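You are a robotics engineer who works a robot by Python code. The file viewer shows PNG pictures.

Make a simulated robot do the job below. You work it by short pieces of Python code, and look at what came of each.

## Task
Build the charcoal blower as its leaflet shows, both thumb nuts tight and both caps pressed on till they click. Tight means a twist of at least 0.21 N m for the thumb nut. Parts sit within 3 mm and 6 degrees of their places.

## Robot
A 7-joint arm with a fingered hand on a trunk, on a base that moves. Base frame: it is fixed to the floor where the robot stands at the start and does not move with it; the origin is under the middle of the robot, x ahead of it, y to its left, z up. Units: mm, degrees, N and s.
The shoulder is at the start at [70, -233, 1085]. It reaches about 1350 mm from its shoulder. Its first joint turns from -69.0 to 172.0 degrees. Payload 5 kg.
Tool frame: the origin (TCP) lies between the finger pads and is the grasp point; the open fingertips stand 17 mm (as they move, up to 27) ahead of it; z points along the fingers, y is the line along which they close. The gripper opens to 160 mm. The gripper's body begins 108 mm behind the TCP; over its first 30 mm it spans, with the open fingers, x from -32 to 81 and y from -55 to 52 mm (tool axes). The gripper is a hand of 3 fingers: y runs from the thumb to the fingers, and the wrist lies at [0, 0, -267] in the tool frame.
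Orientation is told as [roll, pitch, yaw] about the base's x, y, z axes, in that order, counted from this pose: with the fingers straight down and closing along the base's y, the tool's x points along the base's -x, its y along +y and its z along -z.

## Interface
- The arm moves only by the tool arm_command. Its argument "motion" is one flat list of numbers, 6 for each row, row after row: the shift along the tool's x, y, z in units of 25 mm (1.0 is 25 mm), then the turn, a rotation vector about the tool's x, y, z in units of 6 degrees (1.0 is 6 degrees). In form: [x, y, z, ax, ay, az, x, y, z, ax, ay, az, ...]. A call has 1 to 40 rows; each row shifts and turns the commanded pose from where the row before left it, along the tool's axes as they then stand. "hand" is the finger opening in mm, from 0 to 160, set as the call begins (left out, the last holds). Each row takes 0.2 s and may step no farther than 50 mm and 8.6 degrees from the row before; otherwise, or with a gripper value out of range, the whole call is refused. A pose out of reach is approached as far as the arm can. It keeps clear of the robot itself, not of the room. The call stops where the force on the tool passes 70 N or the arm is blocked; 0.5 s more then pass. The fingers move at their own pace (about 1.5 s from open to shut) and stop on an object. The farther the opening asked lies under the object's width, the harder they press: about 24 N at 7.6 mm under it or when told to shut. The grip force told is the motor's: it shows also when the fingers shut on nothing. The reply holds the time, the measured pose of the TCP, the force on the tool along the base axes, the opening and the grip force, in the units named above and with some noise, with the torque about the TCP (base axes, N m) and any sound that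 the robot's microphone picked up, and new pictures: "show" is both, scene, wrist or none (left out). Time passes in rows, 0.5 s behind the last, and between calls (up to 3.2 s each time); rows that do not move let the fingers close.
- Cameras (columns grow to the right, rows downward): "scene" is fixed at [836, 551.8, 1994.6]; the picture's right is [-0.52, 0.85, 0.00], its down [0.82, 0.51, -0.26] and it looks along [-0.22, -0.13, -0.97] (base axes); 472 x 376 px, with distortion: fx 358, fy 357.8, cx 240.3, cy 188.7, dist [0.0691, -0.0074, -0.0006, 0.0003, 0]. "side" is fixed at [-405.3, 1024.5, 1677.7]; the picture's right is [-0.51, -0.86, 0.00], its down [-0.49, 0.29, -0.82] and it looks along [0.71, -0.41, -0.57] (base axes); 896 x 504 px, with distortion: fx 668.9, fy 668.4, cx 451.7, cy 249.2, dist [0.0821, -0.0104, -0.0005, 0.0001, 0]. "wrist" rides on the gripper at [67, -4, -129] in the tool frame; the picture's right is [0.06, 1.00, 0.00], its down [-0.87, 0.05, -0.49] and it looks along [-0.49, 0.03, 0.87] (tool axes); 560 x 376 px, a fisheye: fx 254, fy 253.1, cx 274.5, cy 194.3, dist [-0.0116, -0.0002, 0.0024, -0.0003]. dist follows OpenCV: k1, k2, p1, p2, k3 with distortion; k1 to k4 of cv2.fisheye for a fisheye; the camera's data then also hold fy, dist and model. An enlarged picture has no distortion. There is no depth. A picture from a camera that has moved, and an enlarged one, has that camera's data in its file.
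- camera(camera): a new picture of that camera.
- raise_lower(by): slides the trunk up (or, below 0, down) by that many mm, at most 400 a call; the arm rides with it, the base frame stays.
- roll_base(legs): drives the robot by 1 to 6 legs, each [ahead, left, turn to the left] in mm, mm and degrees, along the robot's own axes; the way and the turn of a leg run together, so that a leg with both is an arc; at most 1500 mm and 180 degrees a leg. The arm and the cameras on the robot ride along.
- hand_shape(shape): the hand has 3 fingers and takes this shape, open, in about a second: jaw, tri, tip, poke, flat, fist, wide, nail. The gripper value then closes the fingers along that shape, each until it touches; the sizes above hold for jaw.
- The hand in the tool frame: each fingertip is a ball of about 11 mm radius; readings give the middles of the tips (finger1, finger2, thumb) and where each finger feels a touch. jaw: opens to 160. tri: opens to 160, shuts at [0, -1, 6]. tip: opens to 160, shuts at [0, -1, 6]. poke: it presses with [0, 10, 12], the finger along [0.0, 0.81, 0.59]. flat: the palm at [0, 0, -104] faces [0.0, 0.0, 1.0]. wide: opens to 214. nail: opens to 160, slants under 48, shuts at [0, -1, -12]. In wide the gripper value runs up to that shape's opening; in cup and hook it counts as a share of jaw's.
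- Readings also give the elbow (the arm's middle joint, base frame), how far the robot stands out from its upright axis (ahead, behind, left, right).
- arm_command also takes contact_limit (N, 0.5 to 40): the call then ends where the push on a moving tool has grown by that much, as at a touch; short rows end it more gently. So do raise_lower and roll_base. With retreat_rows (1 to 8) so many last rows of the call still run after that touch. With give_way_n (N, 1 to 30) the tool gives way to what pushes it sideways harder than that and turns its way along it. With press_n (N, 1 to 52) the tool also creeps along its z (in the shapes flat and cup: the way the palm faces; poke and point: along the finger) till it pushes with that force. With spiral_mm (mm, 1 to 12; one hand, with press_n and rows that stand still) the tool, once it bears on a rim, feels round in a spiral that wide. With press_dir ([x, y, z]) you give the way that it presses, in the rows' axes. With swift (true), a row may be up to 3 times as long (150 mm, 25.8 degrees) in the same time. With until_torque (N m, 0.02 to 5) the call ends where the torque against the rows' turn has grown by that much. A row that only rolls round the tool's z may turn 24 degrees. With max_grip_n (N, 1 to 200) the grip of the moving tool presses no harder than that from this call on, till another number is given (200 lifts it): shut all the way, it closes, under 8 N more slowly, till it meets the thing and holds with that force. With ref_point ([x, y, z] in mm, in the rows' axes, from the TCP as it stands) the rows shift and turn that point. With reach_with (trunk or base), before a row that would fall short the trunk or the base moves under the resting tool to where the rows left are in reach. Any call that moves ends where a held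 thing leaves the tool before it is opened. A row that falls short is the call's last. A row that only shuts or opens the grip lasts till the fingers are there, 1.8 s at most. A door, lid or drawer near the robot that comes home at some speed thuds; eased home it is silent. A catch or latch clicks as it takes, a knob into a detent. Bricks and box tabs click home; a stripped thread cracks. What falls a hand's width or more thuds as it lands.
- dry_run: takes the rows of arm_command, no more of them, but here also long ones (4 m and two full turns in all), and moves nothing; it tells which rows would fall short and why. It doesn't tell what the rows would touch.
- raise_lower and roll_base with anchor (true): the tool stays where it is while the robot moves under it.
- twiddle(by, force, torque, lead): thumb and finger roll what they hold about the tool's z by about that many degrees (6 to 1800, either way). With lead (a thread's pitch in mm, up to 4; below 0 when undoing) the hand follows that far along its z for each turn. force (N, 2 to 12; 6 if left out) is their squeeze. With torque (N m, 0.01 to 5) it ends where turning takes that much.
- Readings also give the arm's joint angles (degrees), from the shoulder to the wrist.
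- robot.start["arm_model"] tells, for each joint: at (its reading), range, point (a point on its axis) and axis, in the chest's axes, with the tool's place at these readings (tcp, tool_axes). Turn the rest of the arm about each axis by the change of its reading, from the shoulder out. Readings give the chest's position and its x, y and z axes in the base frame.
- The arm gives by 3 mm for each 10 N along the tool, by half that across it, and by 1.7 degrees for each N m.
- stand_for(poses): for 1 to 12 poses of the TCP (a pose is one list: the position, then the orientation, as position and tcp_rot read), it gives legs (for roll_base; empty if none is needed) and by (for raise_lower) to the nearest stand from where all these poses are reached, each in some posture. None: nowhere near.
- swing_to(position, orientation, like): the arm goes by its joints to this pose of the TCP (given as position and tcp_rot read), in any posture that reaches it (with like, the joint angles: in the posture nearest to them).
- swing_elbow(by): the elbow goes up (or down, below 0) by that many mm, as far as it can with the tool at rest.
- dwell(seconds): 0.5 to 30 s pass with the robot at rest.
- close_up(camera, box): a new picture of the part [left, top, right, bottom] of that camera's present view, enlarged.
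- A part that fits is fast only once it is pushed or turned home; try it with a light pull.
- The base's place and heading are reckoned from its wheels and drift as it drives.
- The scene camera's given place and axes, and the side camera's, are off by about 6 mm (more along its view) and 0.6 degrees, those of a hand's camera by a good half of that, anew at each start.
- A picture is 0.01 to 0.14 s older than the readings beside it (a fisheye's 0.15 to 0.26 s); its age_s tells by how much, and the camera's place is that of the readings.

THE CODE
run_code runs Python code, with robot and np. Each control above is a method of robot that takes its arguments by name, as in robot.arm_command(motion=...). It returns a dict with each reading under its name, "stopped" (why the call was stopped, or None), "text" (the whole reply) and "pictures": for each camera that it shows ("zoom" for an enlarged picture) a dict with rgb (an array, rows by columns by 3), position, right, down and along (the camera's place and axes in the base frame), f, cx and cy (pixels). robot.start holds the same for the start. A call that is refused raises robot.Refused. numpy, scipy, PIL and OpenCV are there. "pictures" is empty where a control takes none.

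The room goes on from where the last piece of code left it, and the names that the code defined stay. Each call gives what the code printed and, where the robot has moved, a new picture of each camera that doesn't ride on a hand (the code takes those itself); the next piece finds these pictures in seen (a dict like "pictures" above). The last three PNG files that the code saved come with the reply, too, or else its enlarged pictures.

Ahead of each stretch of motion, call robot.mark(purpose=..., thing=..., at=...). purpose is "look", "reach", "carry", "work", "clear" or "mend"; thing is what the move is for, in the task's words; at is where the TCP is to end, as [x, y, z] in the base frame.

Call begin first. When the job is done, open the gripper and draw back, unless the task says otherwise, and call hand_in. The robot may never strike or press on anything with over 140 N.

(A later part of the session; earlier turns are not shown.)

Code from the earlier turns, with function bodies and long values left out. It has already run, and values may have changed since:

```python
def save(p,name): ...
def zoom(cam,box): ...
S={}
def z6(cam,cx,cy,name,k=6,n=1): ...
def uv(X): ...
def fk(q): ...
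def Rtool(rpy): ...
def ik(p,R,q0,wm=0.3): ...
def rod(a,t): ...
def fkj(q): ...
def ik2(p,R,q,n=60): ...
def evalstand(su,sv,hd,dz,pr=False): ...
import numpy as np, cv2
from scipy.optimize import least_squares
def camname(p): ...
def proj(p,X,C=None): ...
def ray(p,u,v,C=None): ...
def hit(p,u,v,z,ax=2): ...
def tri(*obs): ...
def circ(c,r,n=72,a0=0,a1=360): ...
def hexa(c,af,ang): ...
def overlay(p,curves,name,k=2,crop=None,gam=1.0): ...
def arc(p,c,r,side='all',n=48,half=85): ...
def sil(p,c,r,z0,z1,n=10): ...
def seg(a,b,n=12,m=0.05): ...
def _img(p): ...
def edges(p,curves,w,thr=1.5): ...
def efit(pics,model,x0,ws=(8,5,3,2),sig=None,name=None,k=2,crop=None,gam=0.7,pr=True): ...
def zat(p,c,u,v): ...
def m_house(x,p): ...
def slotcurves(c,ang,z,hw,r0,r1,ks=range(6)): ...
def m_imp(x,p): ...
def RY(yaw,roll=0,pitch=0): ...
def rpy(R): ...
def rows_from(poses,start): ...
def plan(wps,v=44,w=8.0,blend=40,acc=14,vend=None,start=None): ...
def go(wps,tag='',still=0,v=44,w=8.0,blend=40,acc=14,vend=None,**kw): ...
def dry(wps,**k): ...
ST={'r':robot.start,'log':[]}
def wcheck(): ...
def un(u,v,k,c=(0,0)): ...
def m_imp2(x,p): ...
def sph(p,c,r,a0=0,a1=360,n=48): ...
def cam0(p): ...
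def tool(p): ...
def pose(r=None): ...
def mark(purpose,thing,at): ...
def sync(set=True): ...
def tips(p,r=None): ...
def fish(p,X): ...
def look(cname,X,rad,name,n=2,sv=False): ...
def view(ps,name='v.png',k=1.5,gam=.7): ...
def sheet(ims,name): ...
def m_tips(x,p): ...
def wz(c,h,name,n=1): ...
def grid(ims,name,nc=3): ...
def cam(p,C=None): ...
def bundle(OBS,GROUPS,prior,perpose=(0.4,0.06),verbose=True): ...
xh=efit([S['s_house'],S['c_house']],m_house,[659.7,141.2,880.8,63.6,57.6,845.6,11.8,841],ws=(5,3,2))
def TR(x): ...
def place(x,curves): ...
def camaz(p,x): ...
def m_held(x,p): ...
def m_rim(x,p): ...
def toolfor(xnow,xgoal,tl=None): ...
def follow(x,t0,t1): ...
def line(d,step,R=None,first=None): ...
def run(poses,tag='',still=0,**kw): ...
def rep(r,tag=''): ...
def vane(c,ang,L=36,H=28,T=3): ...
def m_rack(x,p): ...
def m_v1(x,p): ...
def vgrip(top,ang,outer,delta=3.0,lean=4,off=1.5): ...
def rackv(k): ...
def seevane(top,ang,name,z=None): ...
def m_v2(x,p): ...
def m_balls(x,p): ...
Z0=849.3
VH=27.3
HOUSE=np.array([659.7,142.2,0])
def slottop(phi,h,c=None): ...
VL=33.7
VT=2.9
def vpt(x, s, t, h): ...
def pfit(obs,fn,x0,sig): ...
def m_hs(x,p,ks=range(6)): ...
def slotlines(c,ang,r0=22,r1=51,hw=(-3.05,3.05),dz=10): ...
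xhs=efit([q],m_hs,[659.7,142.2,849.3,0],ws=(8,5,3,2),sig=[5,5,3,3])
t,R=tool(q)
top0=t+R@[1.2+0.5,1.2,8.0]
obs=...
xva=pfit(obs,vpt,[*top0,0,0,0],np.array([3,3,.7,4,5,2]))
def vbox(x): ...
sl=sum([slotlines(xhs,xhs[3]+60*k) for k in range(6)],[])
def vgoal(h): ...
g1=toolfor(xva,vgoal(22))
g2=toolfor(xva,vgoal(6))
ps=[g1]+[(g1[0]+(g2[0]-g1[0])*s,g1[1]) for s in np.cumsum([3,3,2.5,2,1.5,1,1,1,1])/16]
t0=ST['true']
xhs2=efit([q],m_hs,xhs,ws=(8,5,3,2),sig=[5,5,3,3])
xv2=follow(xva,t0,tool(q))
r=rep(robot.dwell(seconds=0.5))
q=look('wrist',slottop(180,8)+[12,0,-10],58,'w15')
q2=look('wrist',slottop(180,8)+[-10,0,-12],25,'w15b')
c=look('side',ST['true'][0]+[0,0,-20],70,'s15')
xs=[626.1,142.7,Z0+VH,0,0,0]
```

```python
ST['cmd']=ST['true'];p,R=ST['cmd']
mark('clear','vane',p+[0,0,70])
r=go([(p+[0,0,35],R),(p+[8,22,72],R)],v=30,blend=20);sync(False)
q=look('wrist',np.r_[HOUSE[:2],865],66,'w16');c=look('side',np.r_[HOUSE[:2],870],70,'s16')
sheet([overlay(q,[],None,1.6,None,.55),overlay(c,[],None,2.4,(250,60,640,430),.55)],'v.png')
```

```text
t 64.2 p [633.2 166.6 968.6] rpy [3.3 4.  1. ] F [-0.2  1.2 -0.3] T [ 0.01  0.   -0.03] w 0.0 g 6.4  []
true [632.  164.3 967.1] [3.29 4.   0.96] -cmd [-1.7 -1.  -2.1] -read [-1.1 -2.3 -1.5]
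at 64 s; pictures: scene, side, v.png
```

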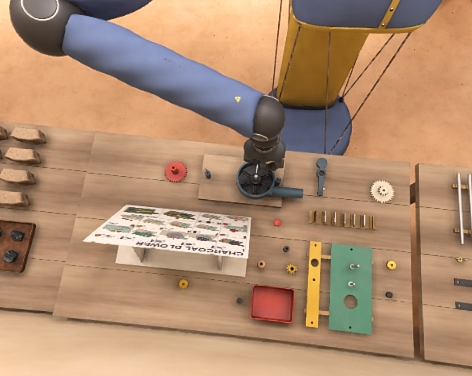

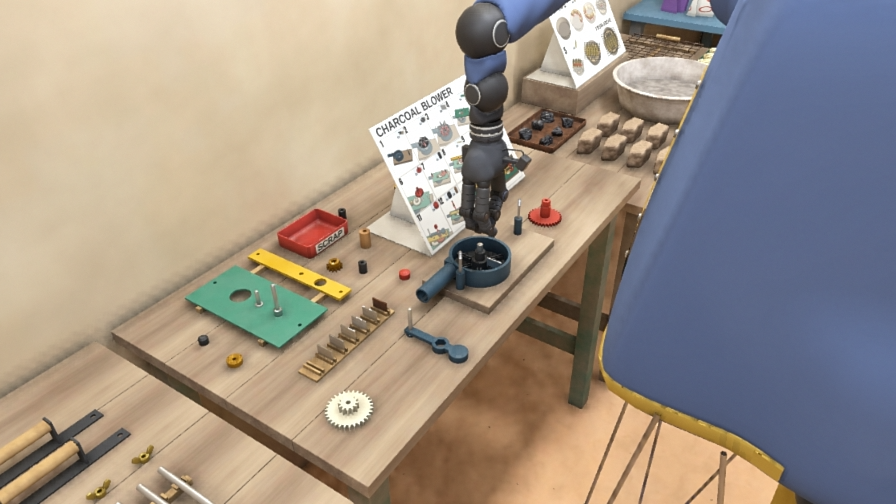

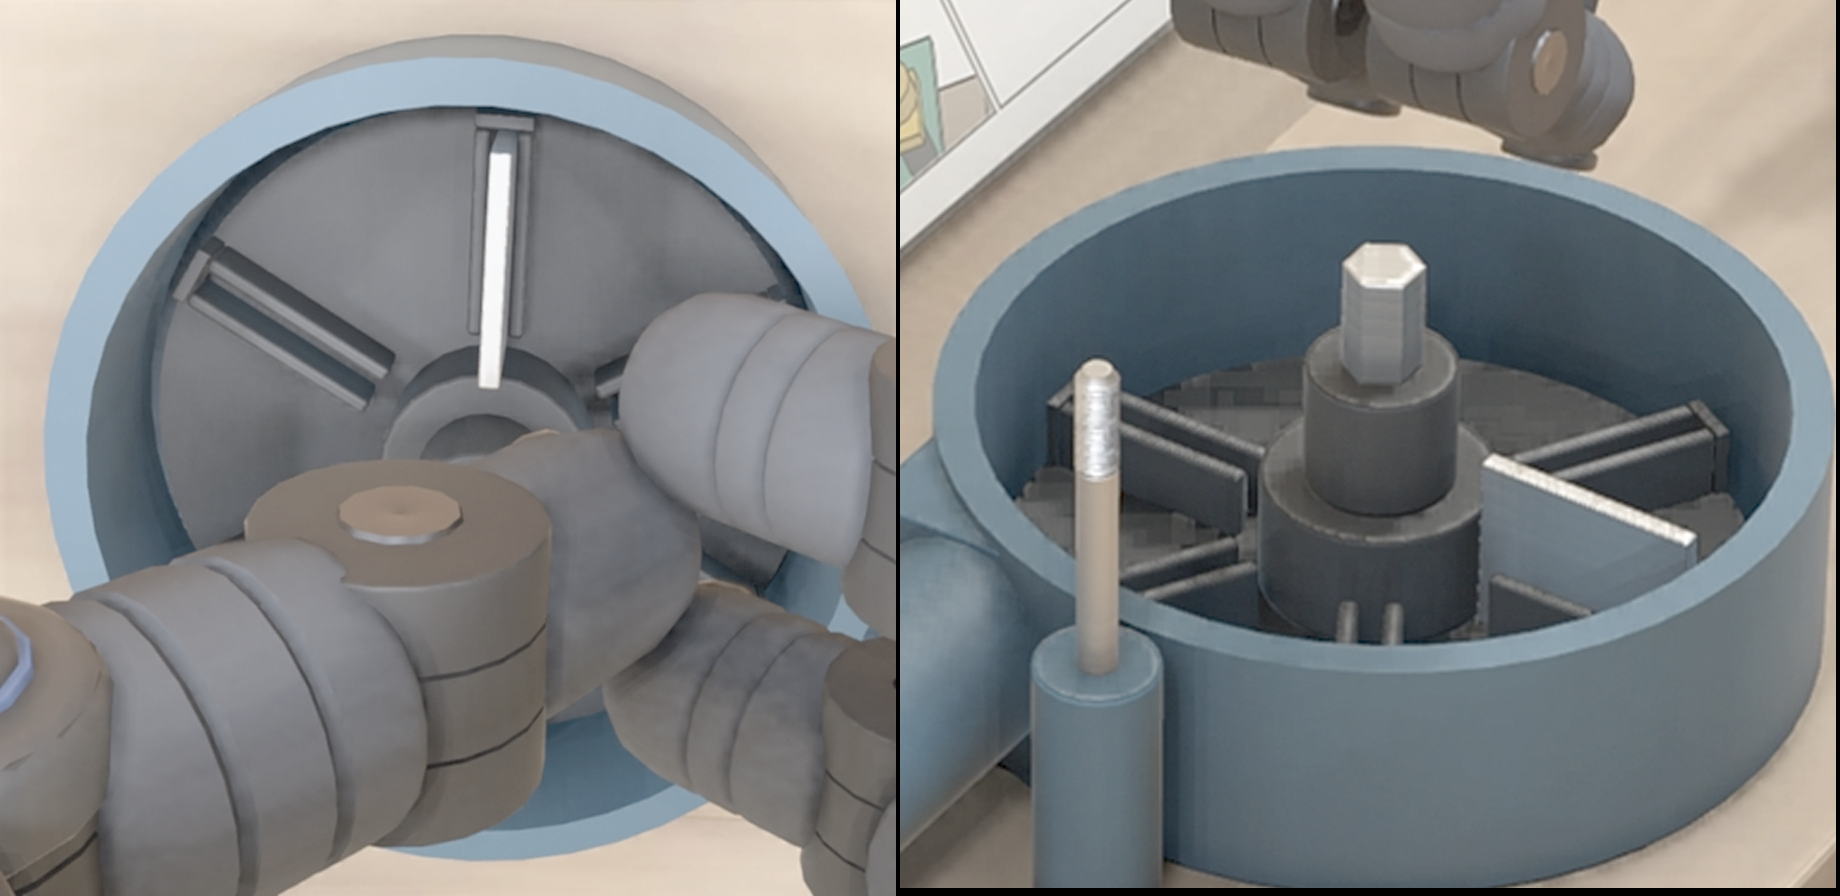

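```python
def m_rim2(x,p): return [circ(x,xh[3],90),circ(x,xh[4],90)]
xr=efit([q],m_rim2,[660,142.8,880.9],ws=(8,5,3,2),sig=[5,5,3])
A=hit(q,*un(502,150,1.6),876.6);B=hit(q,*un(489,387,1.6),876.6);print(A,B)
xq=efit([q],m_v2,[*(A+B)/2,0],ws=(4,3,2),sig=[3,3,3,3]);print('top over disc',xq[2]-xr[2]+31.6,'rho',np.linalg.norm(xq[:2]-xr[:2]))
for pt in[(505,123),(197,272)]:
    X=hit(q,*un(*pt,1.6),xr[2]-31.6+11.3)-xr;print(np.degrees(np.arctan2(X[1],X[0])),np.hypot(*X[:2]))
off=xr-xh[:3];off[2]=0
for s,pt in((1,(1692,537)),(-1,(1490,460))):
    X=hit(c,*un(pt[0]-900,pt[1],2.4,(250,60)),xq[1]-off[1],1);print(X-xh[:3]+[0,0,31.6])
```

```text
fit [659.19 144.02 882.  ] n 131 med 0.24 inl 0.92
[608.00937812 145.47055383 876.6       ] [642.16506094 144.49989349 876.6       ]
fit [625.12 144.86 877.74  -1.54] n 40 med 0.23 inl 1.0
top over disc 27.340368408750784 rho 34.08879957565018
178.7746856589993 52.88265982825857
-121.88025291479717 52.742069407532966
[-51.03887904   0.83859749  28.50114798]
[-18.22616913   0.83859749  28.6093514 ]
at 64 s; pictures: none, as the robot has not moved
```

```python
def shifted(p,off):
    q=dict(p);pos,R=cam0(p);q['_c0']=(pos+np.array(off),R);return q
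qs=shifted(S['s13'],[0.8,1.6,-0.5]);qw=S['w13'];t,R=tool(qw)
for nm,a,b in[('f1 distal cap',(787,310),(955,467)),('f2 distal cap',(738,573),(790,420)),('thumb distal cap',(239,425),(1046,272))]:
    X,e=tri((qw,*un(*a,1.6)),(qs,*un(*b,2)));print(nm,((X-t)@R).round(1),e)
def hit_tool(p,u,v,t,R,xv):
    pos,d=ray(p,u,v);o=(pos-t)@R;d=d@R;return (o+d*(xv-o[0])/d[0]).round(1)
for nm,b,x_ in[('f1 mid cap',(902,315),28),('nail outer tip',(990,550),21),('nail back',(915,535),10),('knuckle bottom',(935,535),26)]: print(nm,hit_tool(qs,*un(*b,2),t,R,x_))
```

```text
f1 distal cap [ 26.3  29.7 -11.4] [(-0.0, -0.3), (-0.1, -0.1)]
f2 distal cap [ -4.4  29.9 -10.8] [(0.1, 1.0), (0.4, 0.3)]
thumb distal cap [ 12.8 -23.  -16.9] [(0.2, 0.8), (0.3, 0.2)]
f1 mid cap [ 28.   48.2 -49.6]
nail outer tip [21.   9.7 17. ]
nail back [10.  15.2 14.6]
knuckle bottom [26.  35.4 -1.5]
at 64 s; pictures: none, as the robot has not moved
```

```python
def rackv(k): return np.array([757.8,381.9,853.8])+k/5*np.array([-1.0,154.1,-0.2])
def approach_vane(k,outer,lean=4,first=None):
    g=vgrip(rackv(k),0,outer,lean=lean);hov=(g[0]+[0,0,14],g[1]);p,R=ST['cmd']
    mark('reach','vane',hov[0])
    wp=([] if first is None else first)+[(np.array([hov[0][0]-8,hov[0][1]-35,960]),g[1]),(hov[0]+[0,0,25],g[1]),hov]
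    bl=[40]*(len(wp)-3)+[60,15]
    r=go(wp,blend=bl,hand=9,still=2);sync()
    q=look('wrist',rackv(k)+[0,0,8],34,'wv%d'%k)
    x=efit([q],m_v2,[*rackv(k),0],ws=(8,5,3,2),sig=[3,3,1,3])
    return q,x
def grip_vane(x,outer,lean=4,off=1.5,delta=3.0):
    g=vgrip(x[:3],x[3],outer,delta,lean,off);g=(g[0]+[0,-0.7,0],g[1])
    mark('reach','vane',g[0])
    r=go([(g[0]+[0,0,7],g[1]),g],v=8,blend=3)
    p,R=sync(False);e=g[0]-p
    g2=(g[0]+e*(np.abs(e)>0.6),g[1])
    r=run([g2],still=3,hand=0,max_grip_n=6);p,R=sync(False)
    print('vane top in tool',((x[:3]-p)@R).round(1))
    return (x[:3]-p)@R
sync();p,R=ST['cmd']
q,x=approach_vane(4,+1,first=[(p+[15,60,12],R)])
sheet([overlay(q,m_v2(x,q),None,1.3,None,.6)],'v.png')
```

```text
true [632.  164.3 967.1] [3.29 4.   0.96] -cmd [-1.7 -1.  -2.1] -read [-1.1 -2.3 -1.5]
 t 67.4 p [758.9 509.4 877.4] rpy [2.4 4.2 0.4] F [-1.2  0.3  0.1] T [0.01 0.03 0.  ] w 10.0 g 0.2  ['mean force: [0.02, 0.09, 0.13]']
true [757.7 507.2 876.2] [2.35 4.2  0.32] -cmd [-0.9  1.1 -0.1] -read [-1.2 -2.2 -1.2]
fit [756.37 504.79 852.97   0.08] n 35 med 0.24 inl 0.94
at 67 s; pictures: scene, side, v.png
```

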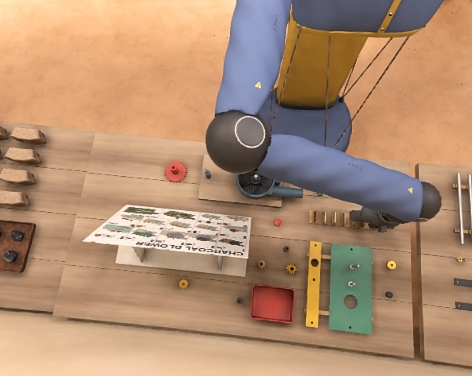

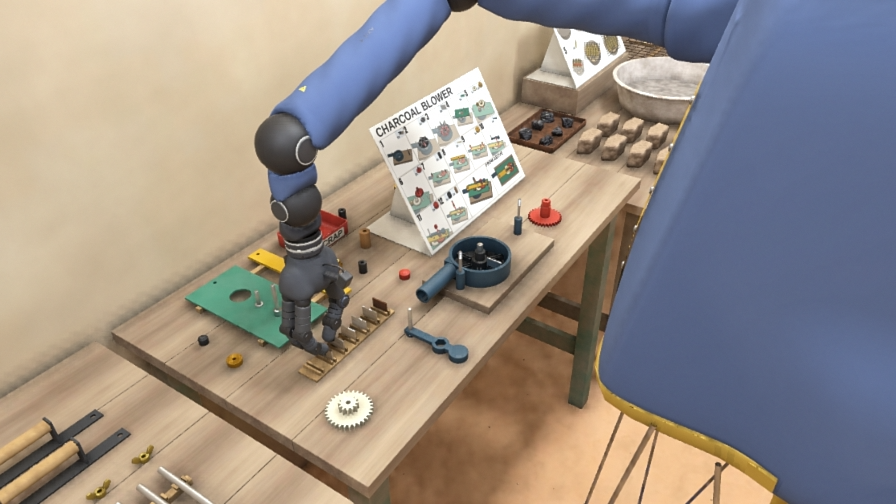

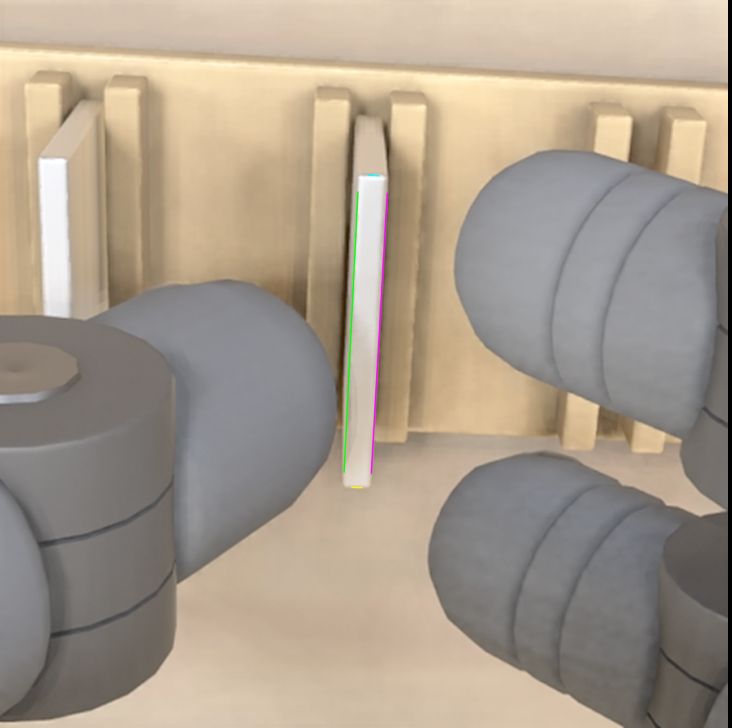

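```python
x=efit([q],m_v2,[*rackv(4)[:2],853.5,0],ws=(8,5,3,2),sig=[3,3,.15,3])
inh=grip_vane(x,+1)
HOUSE=np.array([660.1,142.9,0])
def carry_vane(phi,outer,lean=4,h=24):
    psi=phi-180 if outer>0 else phi
    psi=(psi+90)%360-90
    p,R=ST['cmd'];hov=vgrip(slottop(phi,h),psi,outer,lean=lean)
    mark('carry','vane',hov[0])
    wp=[(p+[0,0,25],R),(np.array([p[0]-15,p[1]-50,985]),vgrip([0,0,0],psi*0.25,outer,lean=lean)[1]),(np.r_[hov[0][:2]+[0,12],995],hov[1]),(hov[0]+[0,0,35],hov[1]),hov]
    r=go(wp,blend=[10,70,50,20],acc=9,still=2);sync()
    return psi
def m_vh(x,p):
    f=lambda *k: vpt(x,*k)
    return [seg(f(1,-1,0),f(.35,-1,0),8),seg(f(-.72,-1,0),f(-1,-1,0),5),seg(f(1,-1,VH),f(1,1,VH),5,.2),seg(f(1,-1,VH),f(.2,-1,VH),8),seg(f(1,1,VH),f(1,1,VH*.65),4),seg(f(-1,-1,0),f(-1,.2,0),3,.25)]
def see_ins(phi,psi,h,nm,xprev=None):
    st=slottop(phi,h);xh_=-np.array([np.cos(np.radians(psi)),np.sin(np.radians(psi)),0])
    q=look('wrist',(st+[0,0,-22]+np.r_[HOUSE[:2],865])/2,62,nm);q2=look('wrist',st+xh_*3+[0,0,-10],28,nm+'b')
    return q,q2
if 'touch' in ST['r']:
    psi=carry_vane(238.4,+1)
    q,q2=see_ins(238.4,psi,24,'w17')
    xhs=efit([q],m_hs,[*HOUSE[:2],849.3,-1.5],ws=(8,5,3,2),sig=[5,5,3,3])
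    t,R=tool(q);top0=t+R@[inh[0],1.2,inh[2]]
    xva=np.array([*top0,psi-1,0,0])
    sl=sum([slotlines(xhs,xhs[3]+60*k,dz=11) for k in range(6)],[])
    sheet([overlay(q,m_hs(xhs,q)+sl,None,1.6,None,.55),overlay(q2,[],None,1.6,None,.55)],'v.png')
```

```text
fit [756.24 504.37 853.46   1.03] n 33 med 0.8 inl 0.58
 t 68.4 p [758.3 505.9 864.3] rpy [2.5 4.2 0.7] F [ 0.9 -0.4  0.2] T [-0.02  0.01  0.  ] w 10.0 g 0.1  []
true [757.6 505.2 864.1] [2.45 4.36 0.83] -cmd [-0.2  0.6  2. ] -read [-0.6 -0.6 -0.2]
 t 69.6 p [757.  506.1 861.6] rpy [2.5 4.2 0.7] F [-0.8  0.5  0.1] T [ 0.   -0.02  0.  ] w 0.4 g 5.7  ['mean force: [-0.05, -0.05, 0.48]', 'touch: [[15.7, 1.3, 8.6], [-14.5, 0.6, 6.2], [-0.2, -2.3, 7.3]]']
true [757.6 505.1 860.8] [2.39 4.33 0.81] -cmd [-0.2  0.5  0.6] -read [ 0.7 -1.  -0.8]
vane top in tool [ 0.8 -1.   7.4]
 t 73.9 p [641.3 116.8 908.6] rpy [ 2.8  4.  58.4] F [-0.8 -0.6  0.2] T [-0.01 -0.   -0.01] w 0.3 g 6.6  ['mean force: [0.03, 0.18, -0.28]', 'touch: [[15.0, 1.0, 8.1], [-14.4, 0.0, 6.8], [0.2, -2.7, 6.8]]']
true [641.7 115.6 908.4] [ 2.77  3.94 58.3 ] -cmd [-0.5 -0.  -0.8] -read [ 0.4 -1.2 -0.2]
fit [660.72 142.15 848.72  -0.84] n 170 med 0.25 inl 0.84
at 74 s; pictures: scene, side, v.png
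```

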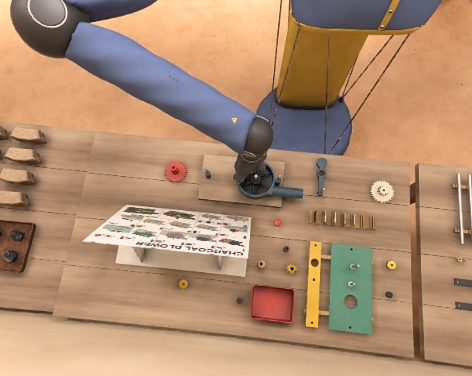

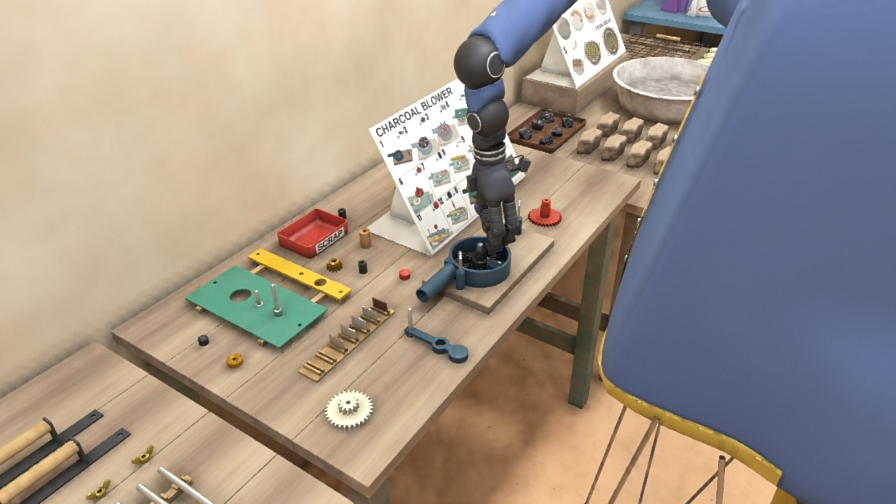

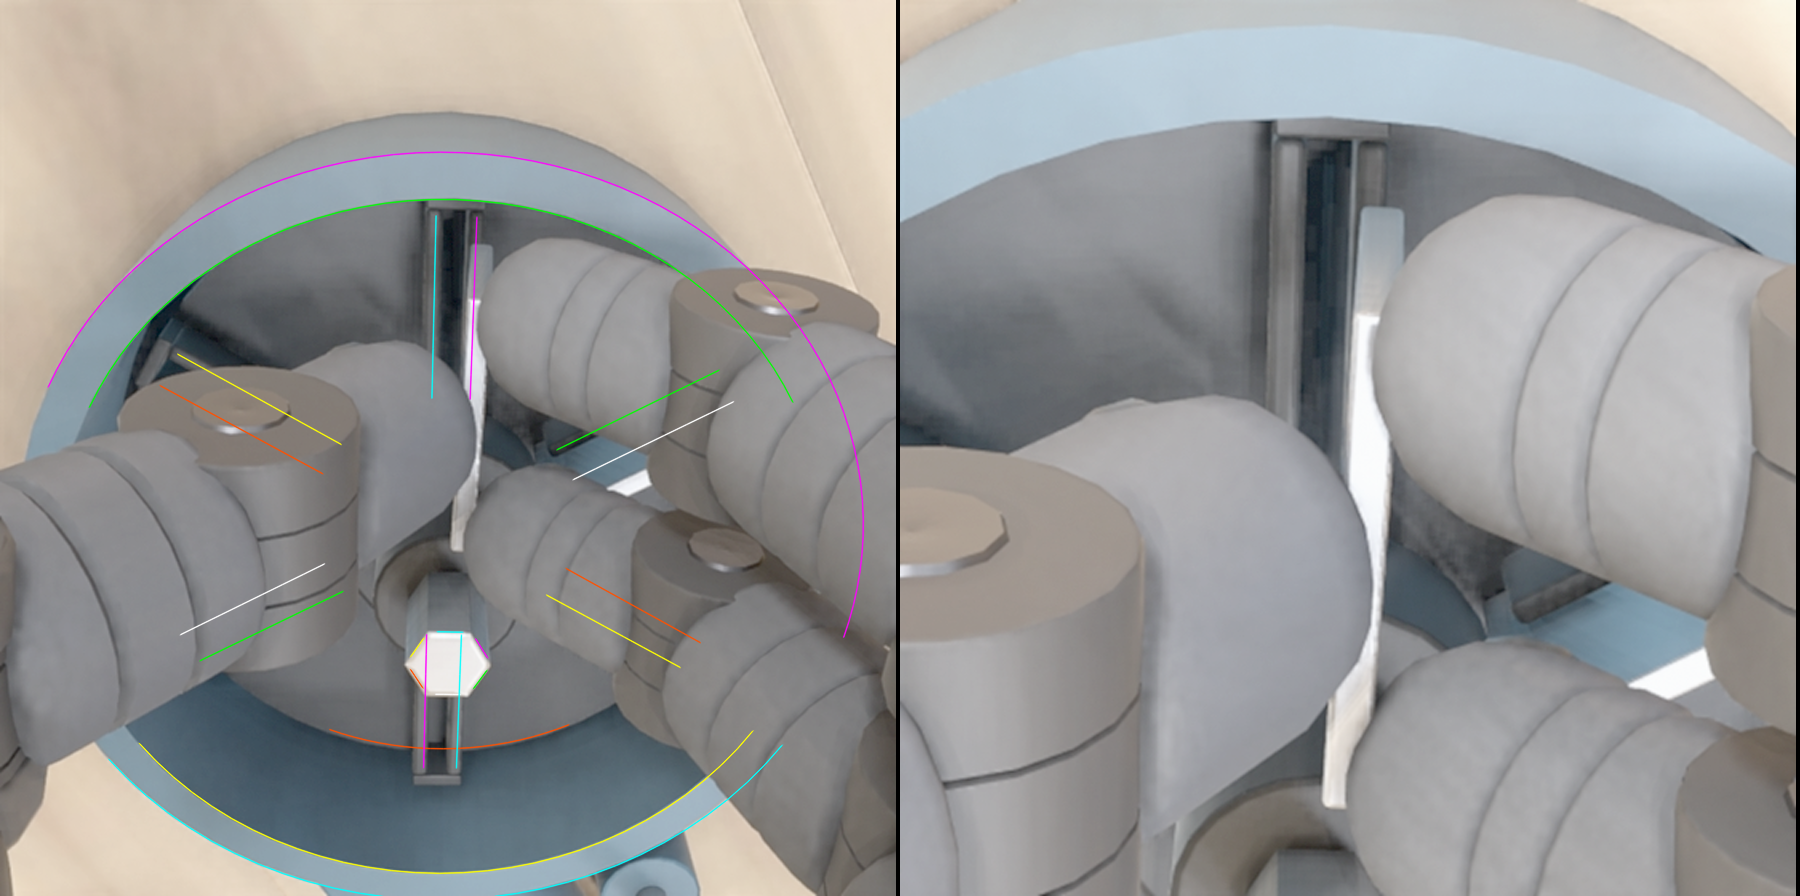

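```python
def meas_vane(q2,pts,x0,k=1.6,o=900):
    keys=[(1,-1,0),(1,-1,VH),(1,1,VH),(-1,-1,0),(1,1,0),(-1,1,0)]
    obs=[(q2,kk,un(a[0]-o,a[1],k),.6) for kk,a in zip(keys,pts) if a is not None]
    return pfit(obs,vpt,x0,np.array([3,3,.5,4,5,1.5]))
def slot_from(q2,pts,xhs,phi,k=1.6,o=900):
    d=np.array([np.cos(np.radians(phi)),np.sin(np.radians(phi))]);n=np.array([-d[1],d[0]]);out=[]
    for a in pts:
        X=hit(q2,*un(a[0]-o,a[1],k),xhs[2]+11)[:2]-xhs[:2];out.append((round(X@d,2),round(X@n,2)))
    print(out);return out
xva=meas_vane(q2,[(1356,317),(1361,209),(1403,210),(1323,806)],xva)
o_=slot_from(q2,[(1290,143),(1372,145),(1283,410)],xhs,239.0);o2=slot_from(q,[(423,770),(453,771)],xhs,239.0,o=0)
def vgoal(c,phi,psi,h,lat=0,rho=34.0):
    d=np.array([np.cos(np.radians(phi)),np.sin(np.radians(phi))]);n=np.array([-d[1],d[0]])
    return [*(np.array(c[:2])+rho*d+lat*n),c[2]+h+VH,psi,0,0]
def verr(x,c,phi):
    d=np.array([np.cos(np.radians(phi)),np.sin(np.radians(phi))]);n=np.array([-d[1],d[0]])
    for s in(1,-1):
        X=vpt(x,s,0,VH)-np.array(c[:3]);print(' bottom end: radial %.2f lateral %.2f h %.2f'%(X[:2]@d,X[:2]@n,X[2]))
verr(xva,xhs,239.0)
```

```text
pfit [642.11 114.77 901.18  57.34   0.7    1.78] [ 0.2 -0.2  0.1 -0.4 -0.4  0.4  0.1  0.1]
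[(51.48, 3.37), (51.58, -2.87), (30.29, 3.39)]
[(-51.6, 2.91), (-51.76, -2.67)]
 bottom end: radial 50.05 lateral -3.23 h 25.29
 bottom end: radial 16.37 lateral -2.25 h 25.07
at 74 s; pictures: none, as the robot has not moved
```

```python
def lower_vane(xva,xhs,phi,psi,lat,h=15.0):
    t0=ST['cmd']=ST['true']
    g1=toolfor(xva,vgoal(xhs,phi,psi,21,lat));g2=toolfor(xva,vgoal(xhs,phi,psi,h,lat))
    mark('carry','vane',g2[0])
    r=run([g1,((g1[0]+g2[0])/2,g2[1]),g2],still=1);sync()
    q,q2=see_ins(phi,psi,h,'wl')
    xh2=efit([q],m_hs,xhs,ws=(6,4,3,2),sig=[1,1,.5,.3]);xv2=follow(xva,t0,tool(q));verr(xv2,xh2,phi)
    sl=slotlines(xh2,phi,dz=11,hw=(lat-3.1,lat+3.1))
    sheet([overlay(q2,[],None,1.6,None,.55),overlay(q2,vbox(xv2)+sl,None,1.6,None,.55)],'v.png')
    return q,q2,xh2,xv2
phi,lat=239.07,0.18
q,q2,xh2,xv2=lower_vane(xva,xhs,phi,phi-180,lat)
```

```text
t 74.9 p [642.4 115.4 899.3] rpy [ 0.8  3.3 59.7] F [ 0.5 -0.6  0.4] T [-0.02  0.01  0.03] w 0.3 g 5.7  ['touch: [[15.1, 1.3, 8.0], [-15.1, 0.9, 6.5], [0.1, -3.2, 6.6]]']
true [640.8 115.3 899.7] [ 0.89  3.3  59.79] -cmd [-2.   1.5  1.5] -read [-1.6 -0.1  0.4]
fit [659.23 143.39 849.25  -0.84] n 163 med 0.26 inl 0.79
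 bottom end: radial 50.71 lateral -0.39 h 15.87
 bottom end: radial 17.01 lateral -0.32 h 16.05
at 75 s; pictures: scene, side, v.png
```

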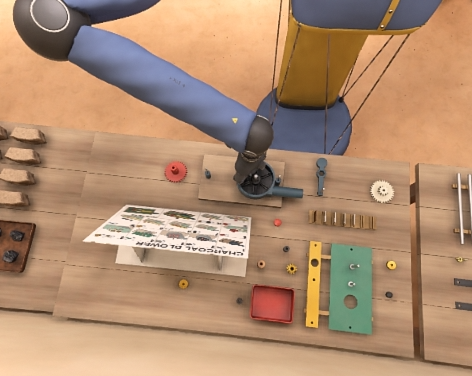

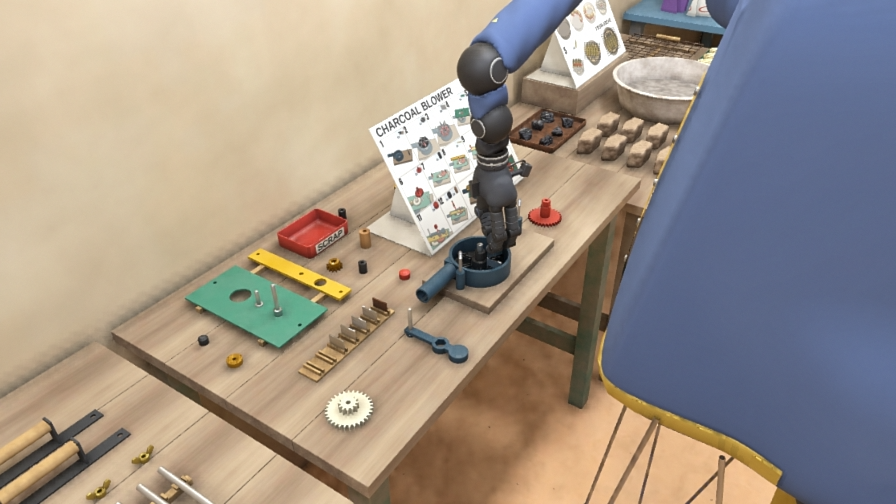

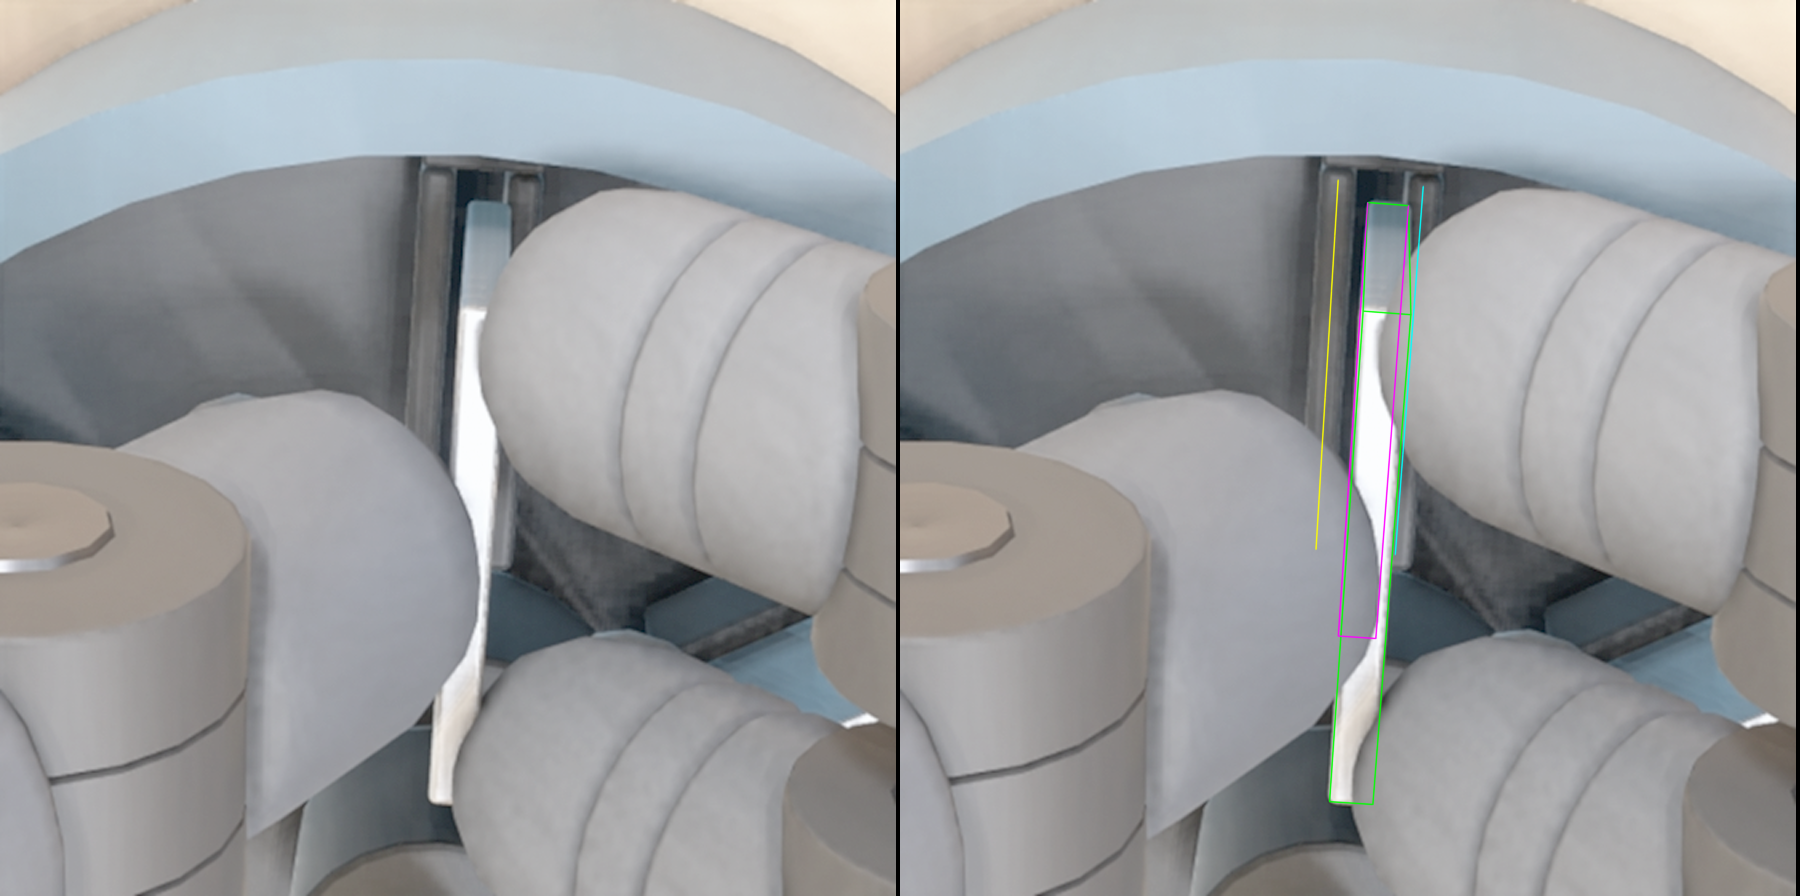

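```python
def drop_vane(xv2,xh2,phi,psi,lat,h=9.7):
    ST['cmd']=ST['true'];p,R=ST['cmd']
    g=toolfor(xv2,vgoal(xh2,phi,psi,h,lat,34.1));d=g[0]-p
    mark('carry','vane',g[0])
    ps=[(p+d*[1,1,s],g[1]) for s in(.25,.5,.7,.85,1)]
    r=run(ps,contact_limit=2.5)
    mark('clear','vane',g[0])
    r=run([],still=1,hand=6)
    c=look('side',np.r_[HOUSE[:2],875],70,'sd');q=look('wrist',slottop(phi,0)+[0,0,-5],35,'wd')
    sheet([overlay(q,[],None,1.5,None,.55),overlay(c,[],None,2.2,(250,60,640,430),.55)],'v.png')
drop_vane(xv2,xh2,phi,phi-180,lat)
```

```text
t 76.4 p [641.7 116.4 892.8] rpy [ 0.7  3.7 59.7] F [0.7 1.1 0. ] T [-0.04 -0.    0.  ] w 0.3 g 5.5  ['touch: [[16.8, 5.7, 11.6], [-14.3, -0.2, 5.7], [0.1, -2.8, 7.3]]']
 t 77.5 p [642.  116.4 892.8] rpy [ 0.7  3.7 59.7] F [2.  1.8 0.1] T [-0.01 -0.02 -0.01] w 4.2 g 0.0  ['mean force: [0.54, 1.13, 0.58]', 'touch: [[20.7, 14.9, 14.5], -, -]']
at 78 s; pictures: scene, side, v.png
```

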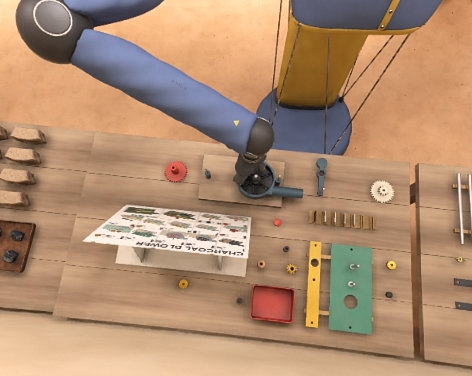

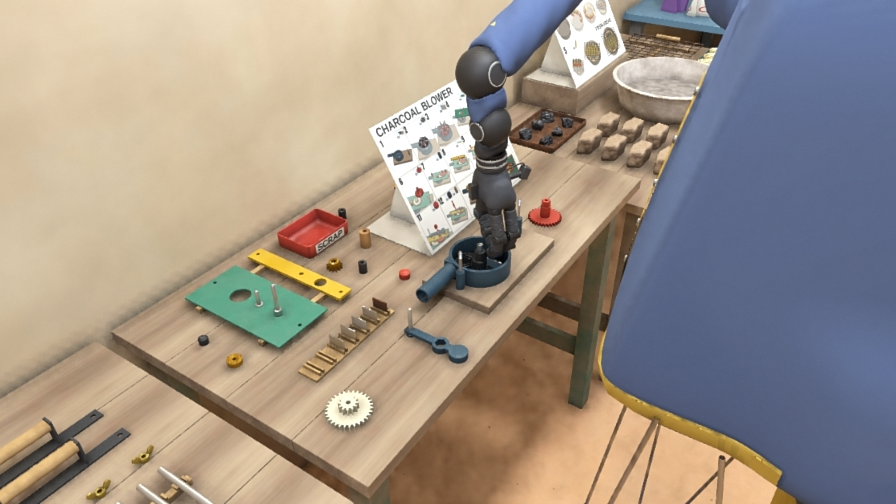

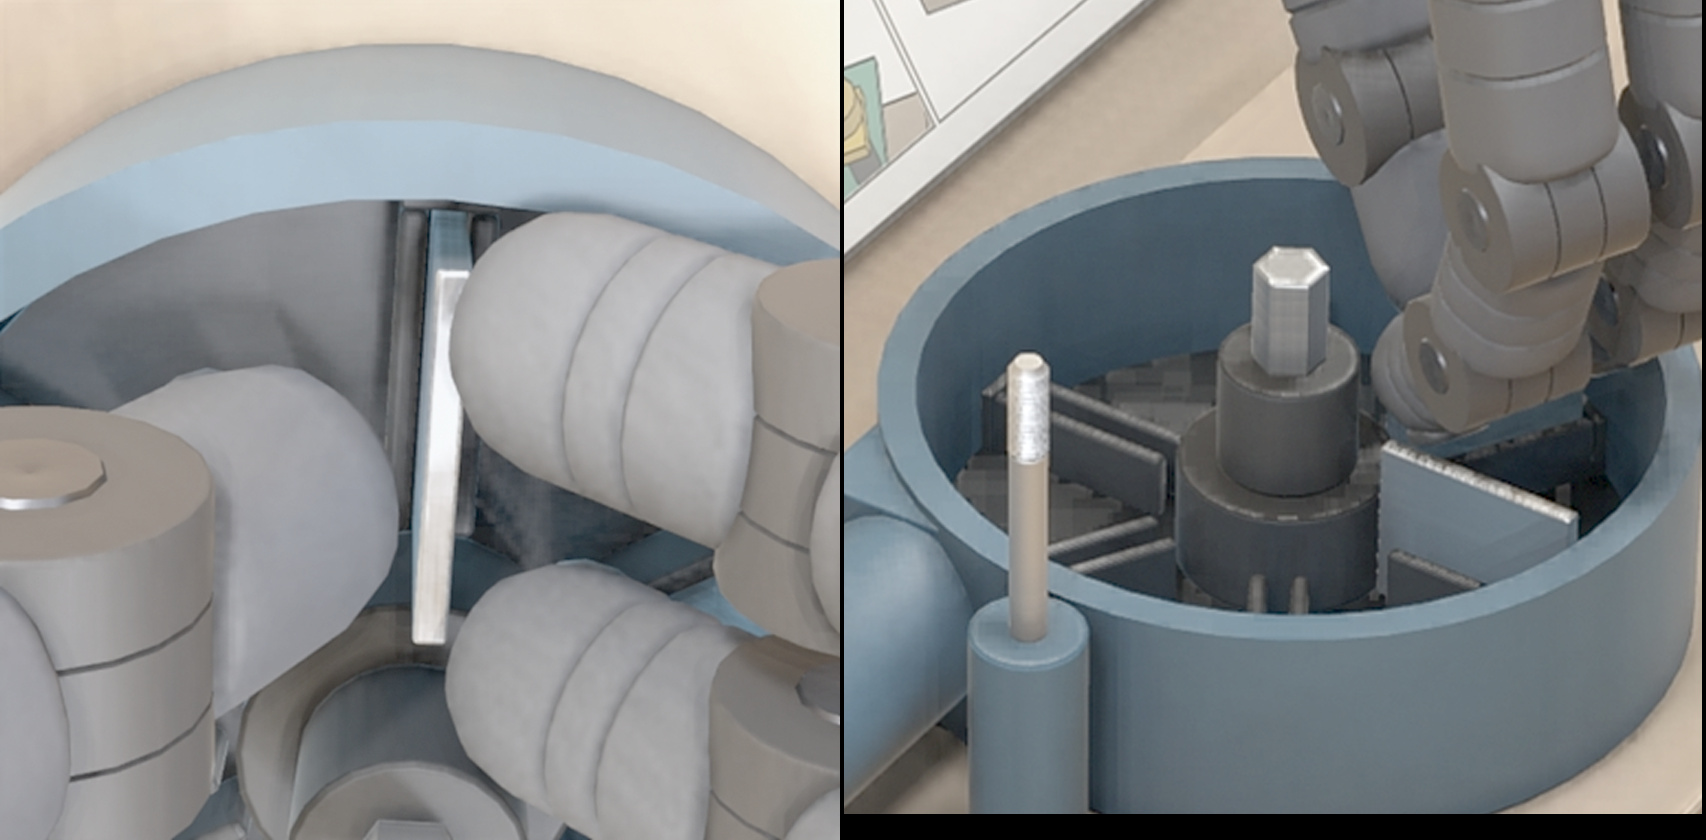

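```python
def approach_vane(k,outer,lean=4):
    g=vgrip(rackv(k),0,outer,lean=lean);hov=(g[0]+[0,0,14],g[1]);p,R=ST['cmd'];y0=rpy(R)[2]
    mark('reach','vane',hov[0])
    wp=[(p+[0,0,40],R),(np.r_[p[:2]+[5,15],985],vgrip([0,0,0],y0*.85,outer,lean=lean)[1]),(np.array([hov[0][0]-8,hov[0][1]-30,975]),g[1]),(hov[0]+[0,0,25],g[1]),hov]
    ps=plan(wp,blend=[15,45,60,15])
    r=run(ps,still=2,hand=9);sync()
    q=look('wrist',rackv(k)+[0,0,8],34,'wv%d'%k)
    x=efit([q],m_v2,[*rackv(k),0],ws=(10,6,4,3,2),sig=[3,3,1,3])
    pos,_=cam(q);x[:3]+=(x[:3]-pos)*((853.5-x[2])*0.6/(x[2]-pos[2]))
    print('vane',x.round(2))
    c=look('side',np.r_[HOUSE[:2],875],70,'sd')
    sheet([overlay(q,m_v2(x,q),None,1.3,None,.6),overlay(c,[],None,2,(220,60,680,430),.55)],'v.png')
    return q,x
def grip_vane(x,outer,lean=4,off=1.5,delta=3.0):
    g=vgrip(x[:3],x[3],outer,delta,lean,off);g=(g[0]+[0,-0.7,0],g[1])
    mark('reach','vane',g[0])
    r=go([(g[0]+[0,0,7],g[1]),g],v=8,blend=3)
    r=run([],still=3,hand=0,max_grip_n=6);print('planned vane top in tool',((x[:3]-g[0])@g[1]).round(1))
    return (x[:3]-g[0])@g[1]
q,x=approach_vane(3,-1)
```

```text
t 81.2 p [755.3 477.1 874. ] rpy [ 2.4 -4.1 -0. ] F [-0.1 -0.  -0.5] T [ 0.01 -0.   -0.02] w 8.3 g 0.1  ['mean force: [-0.41, 0.22, -0.13]']
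true [754.5 474.6 874.6] [ 2.24 -4.02  0.15] -cmd [-0.5 -0.7 -1.7] -read [-0.8 -2.4  0.6]
fit [756.23 473.47 854.38  -0.06] n 37 med 0.23 inl 0.95
vane [756.51 473.48 853.85  -0.06]
at 81 s; pictures: scene, side, v.png
```

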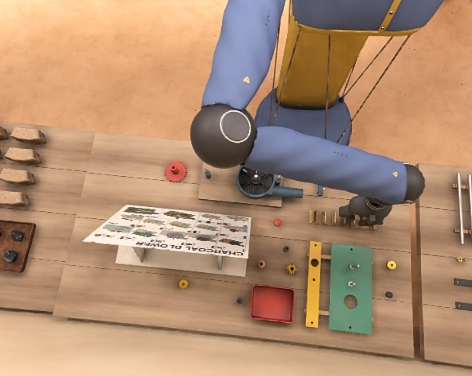

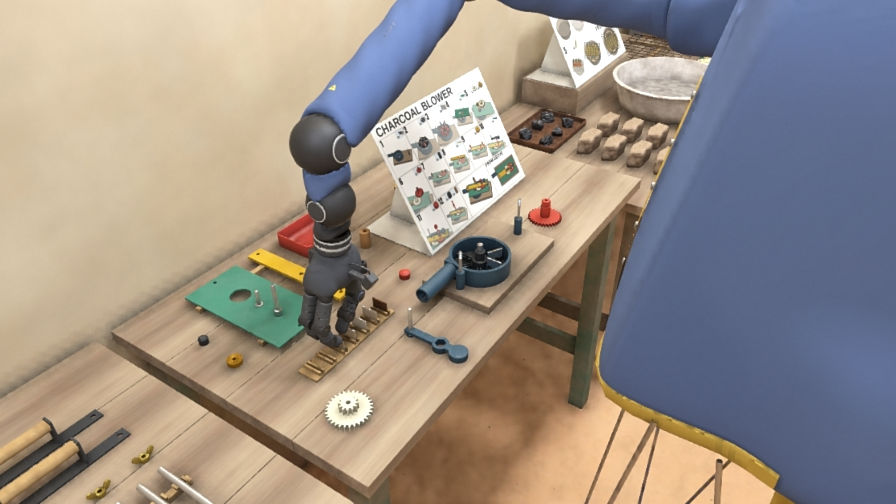

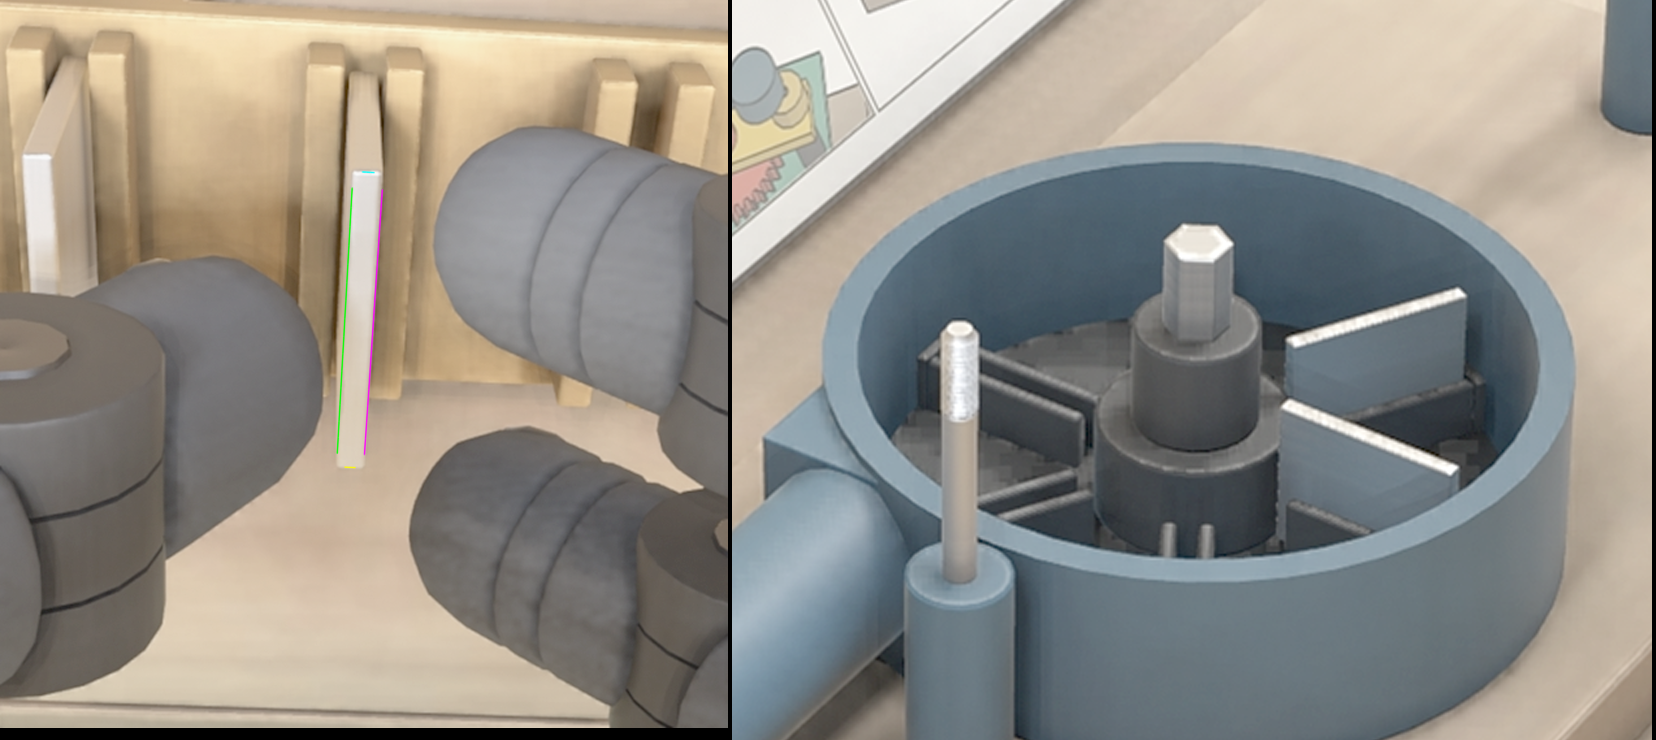

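```python
def hover_meas(phi,psi,inh,nm,ang0):
    q,q2=see_ins(phi,psi,24,nm)
    xhs=efit([q],m_hs,[*HOUSE[:2],849.3,ang0],ws=(12,8,5,3,2),sig=[5,5,3,3])
    t,R=tool(q);top0=t+R@[inh[0],0,inh[2]];xva=np.array([*top0,psi,0,0])
    sl=sum([slotlines(xhs,xhs[3]+60*k,dz=11) for k in range(6)],[])
    sheet([overlay(q,m_hs(xhs,q)+sl,None,1.6,None,.55),overlay(q2,[],None,1.6,None,.55)],'v.png')
    return q,q2,xhs,xva
inh=grip_vane(x,-1)
if 'touch' in ST['r']:
    phi=299.0;psi=carry_vane(phi,-1)
    q,q2,xhs,xva=hover_meas(phi,psi,inh,'w18',-1)
```

```text
t 82.0 p [753.9 475.4 862.2] rpy [ 2.4 -4.   0. ] F [ 0.  -0.4  1.1] T [ 0.01 -0.03 -0.03] w 8.3 g 0.1  []
 t 83.0 p [754.3 475.3 862.2] rpy [ 2.4 -4.1 -0. ] F [ 0.3 -0.3  1. ] T [-0.04 -0.01 -0.01] w 0.2 g 6.7  ['mean force: [-0.19, -0.27, 0.42]', 'touch: [[15.0, 1.2, 4.9], [-15.5, 0.9, 8.3], [-0.5, -1.9, 7.1]]']
planned vane top in tool [-1.6 -0.6  8.7]
 t 87.3 p [678.  117.5 907. ] rpy [  2.4  -4.2 -61.1] F [-0.5  0.4 -0.1] T [-0.03  0.    0.01] w 0.2 g 5.9  ['mean force: [0.11, 0.34, -0.59]', 'touch: [[15.5, 1.2, 6.5], [-15.2, 0.7, 8.9], [-0.6, -1.4, 8.2]]']
true [678.4 116.9 908.7] [  2.46  -4.29 -61.06] -cmd [ 1.9  1.5 -0.5] -read [ 0.4 -0.7  1.7]
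fit [660.47 145.5  848.76  -1.2 ] n 91 med 0.51 inl 0.76
at 87 s; pictures: scene, side, v.png
```

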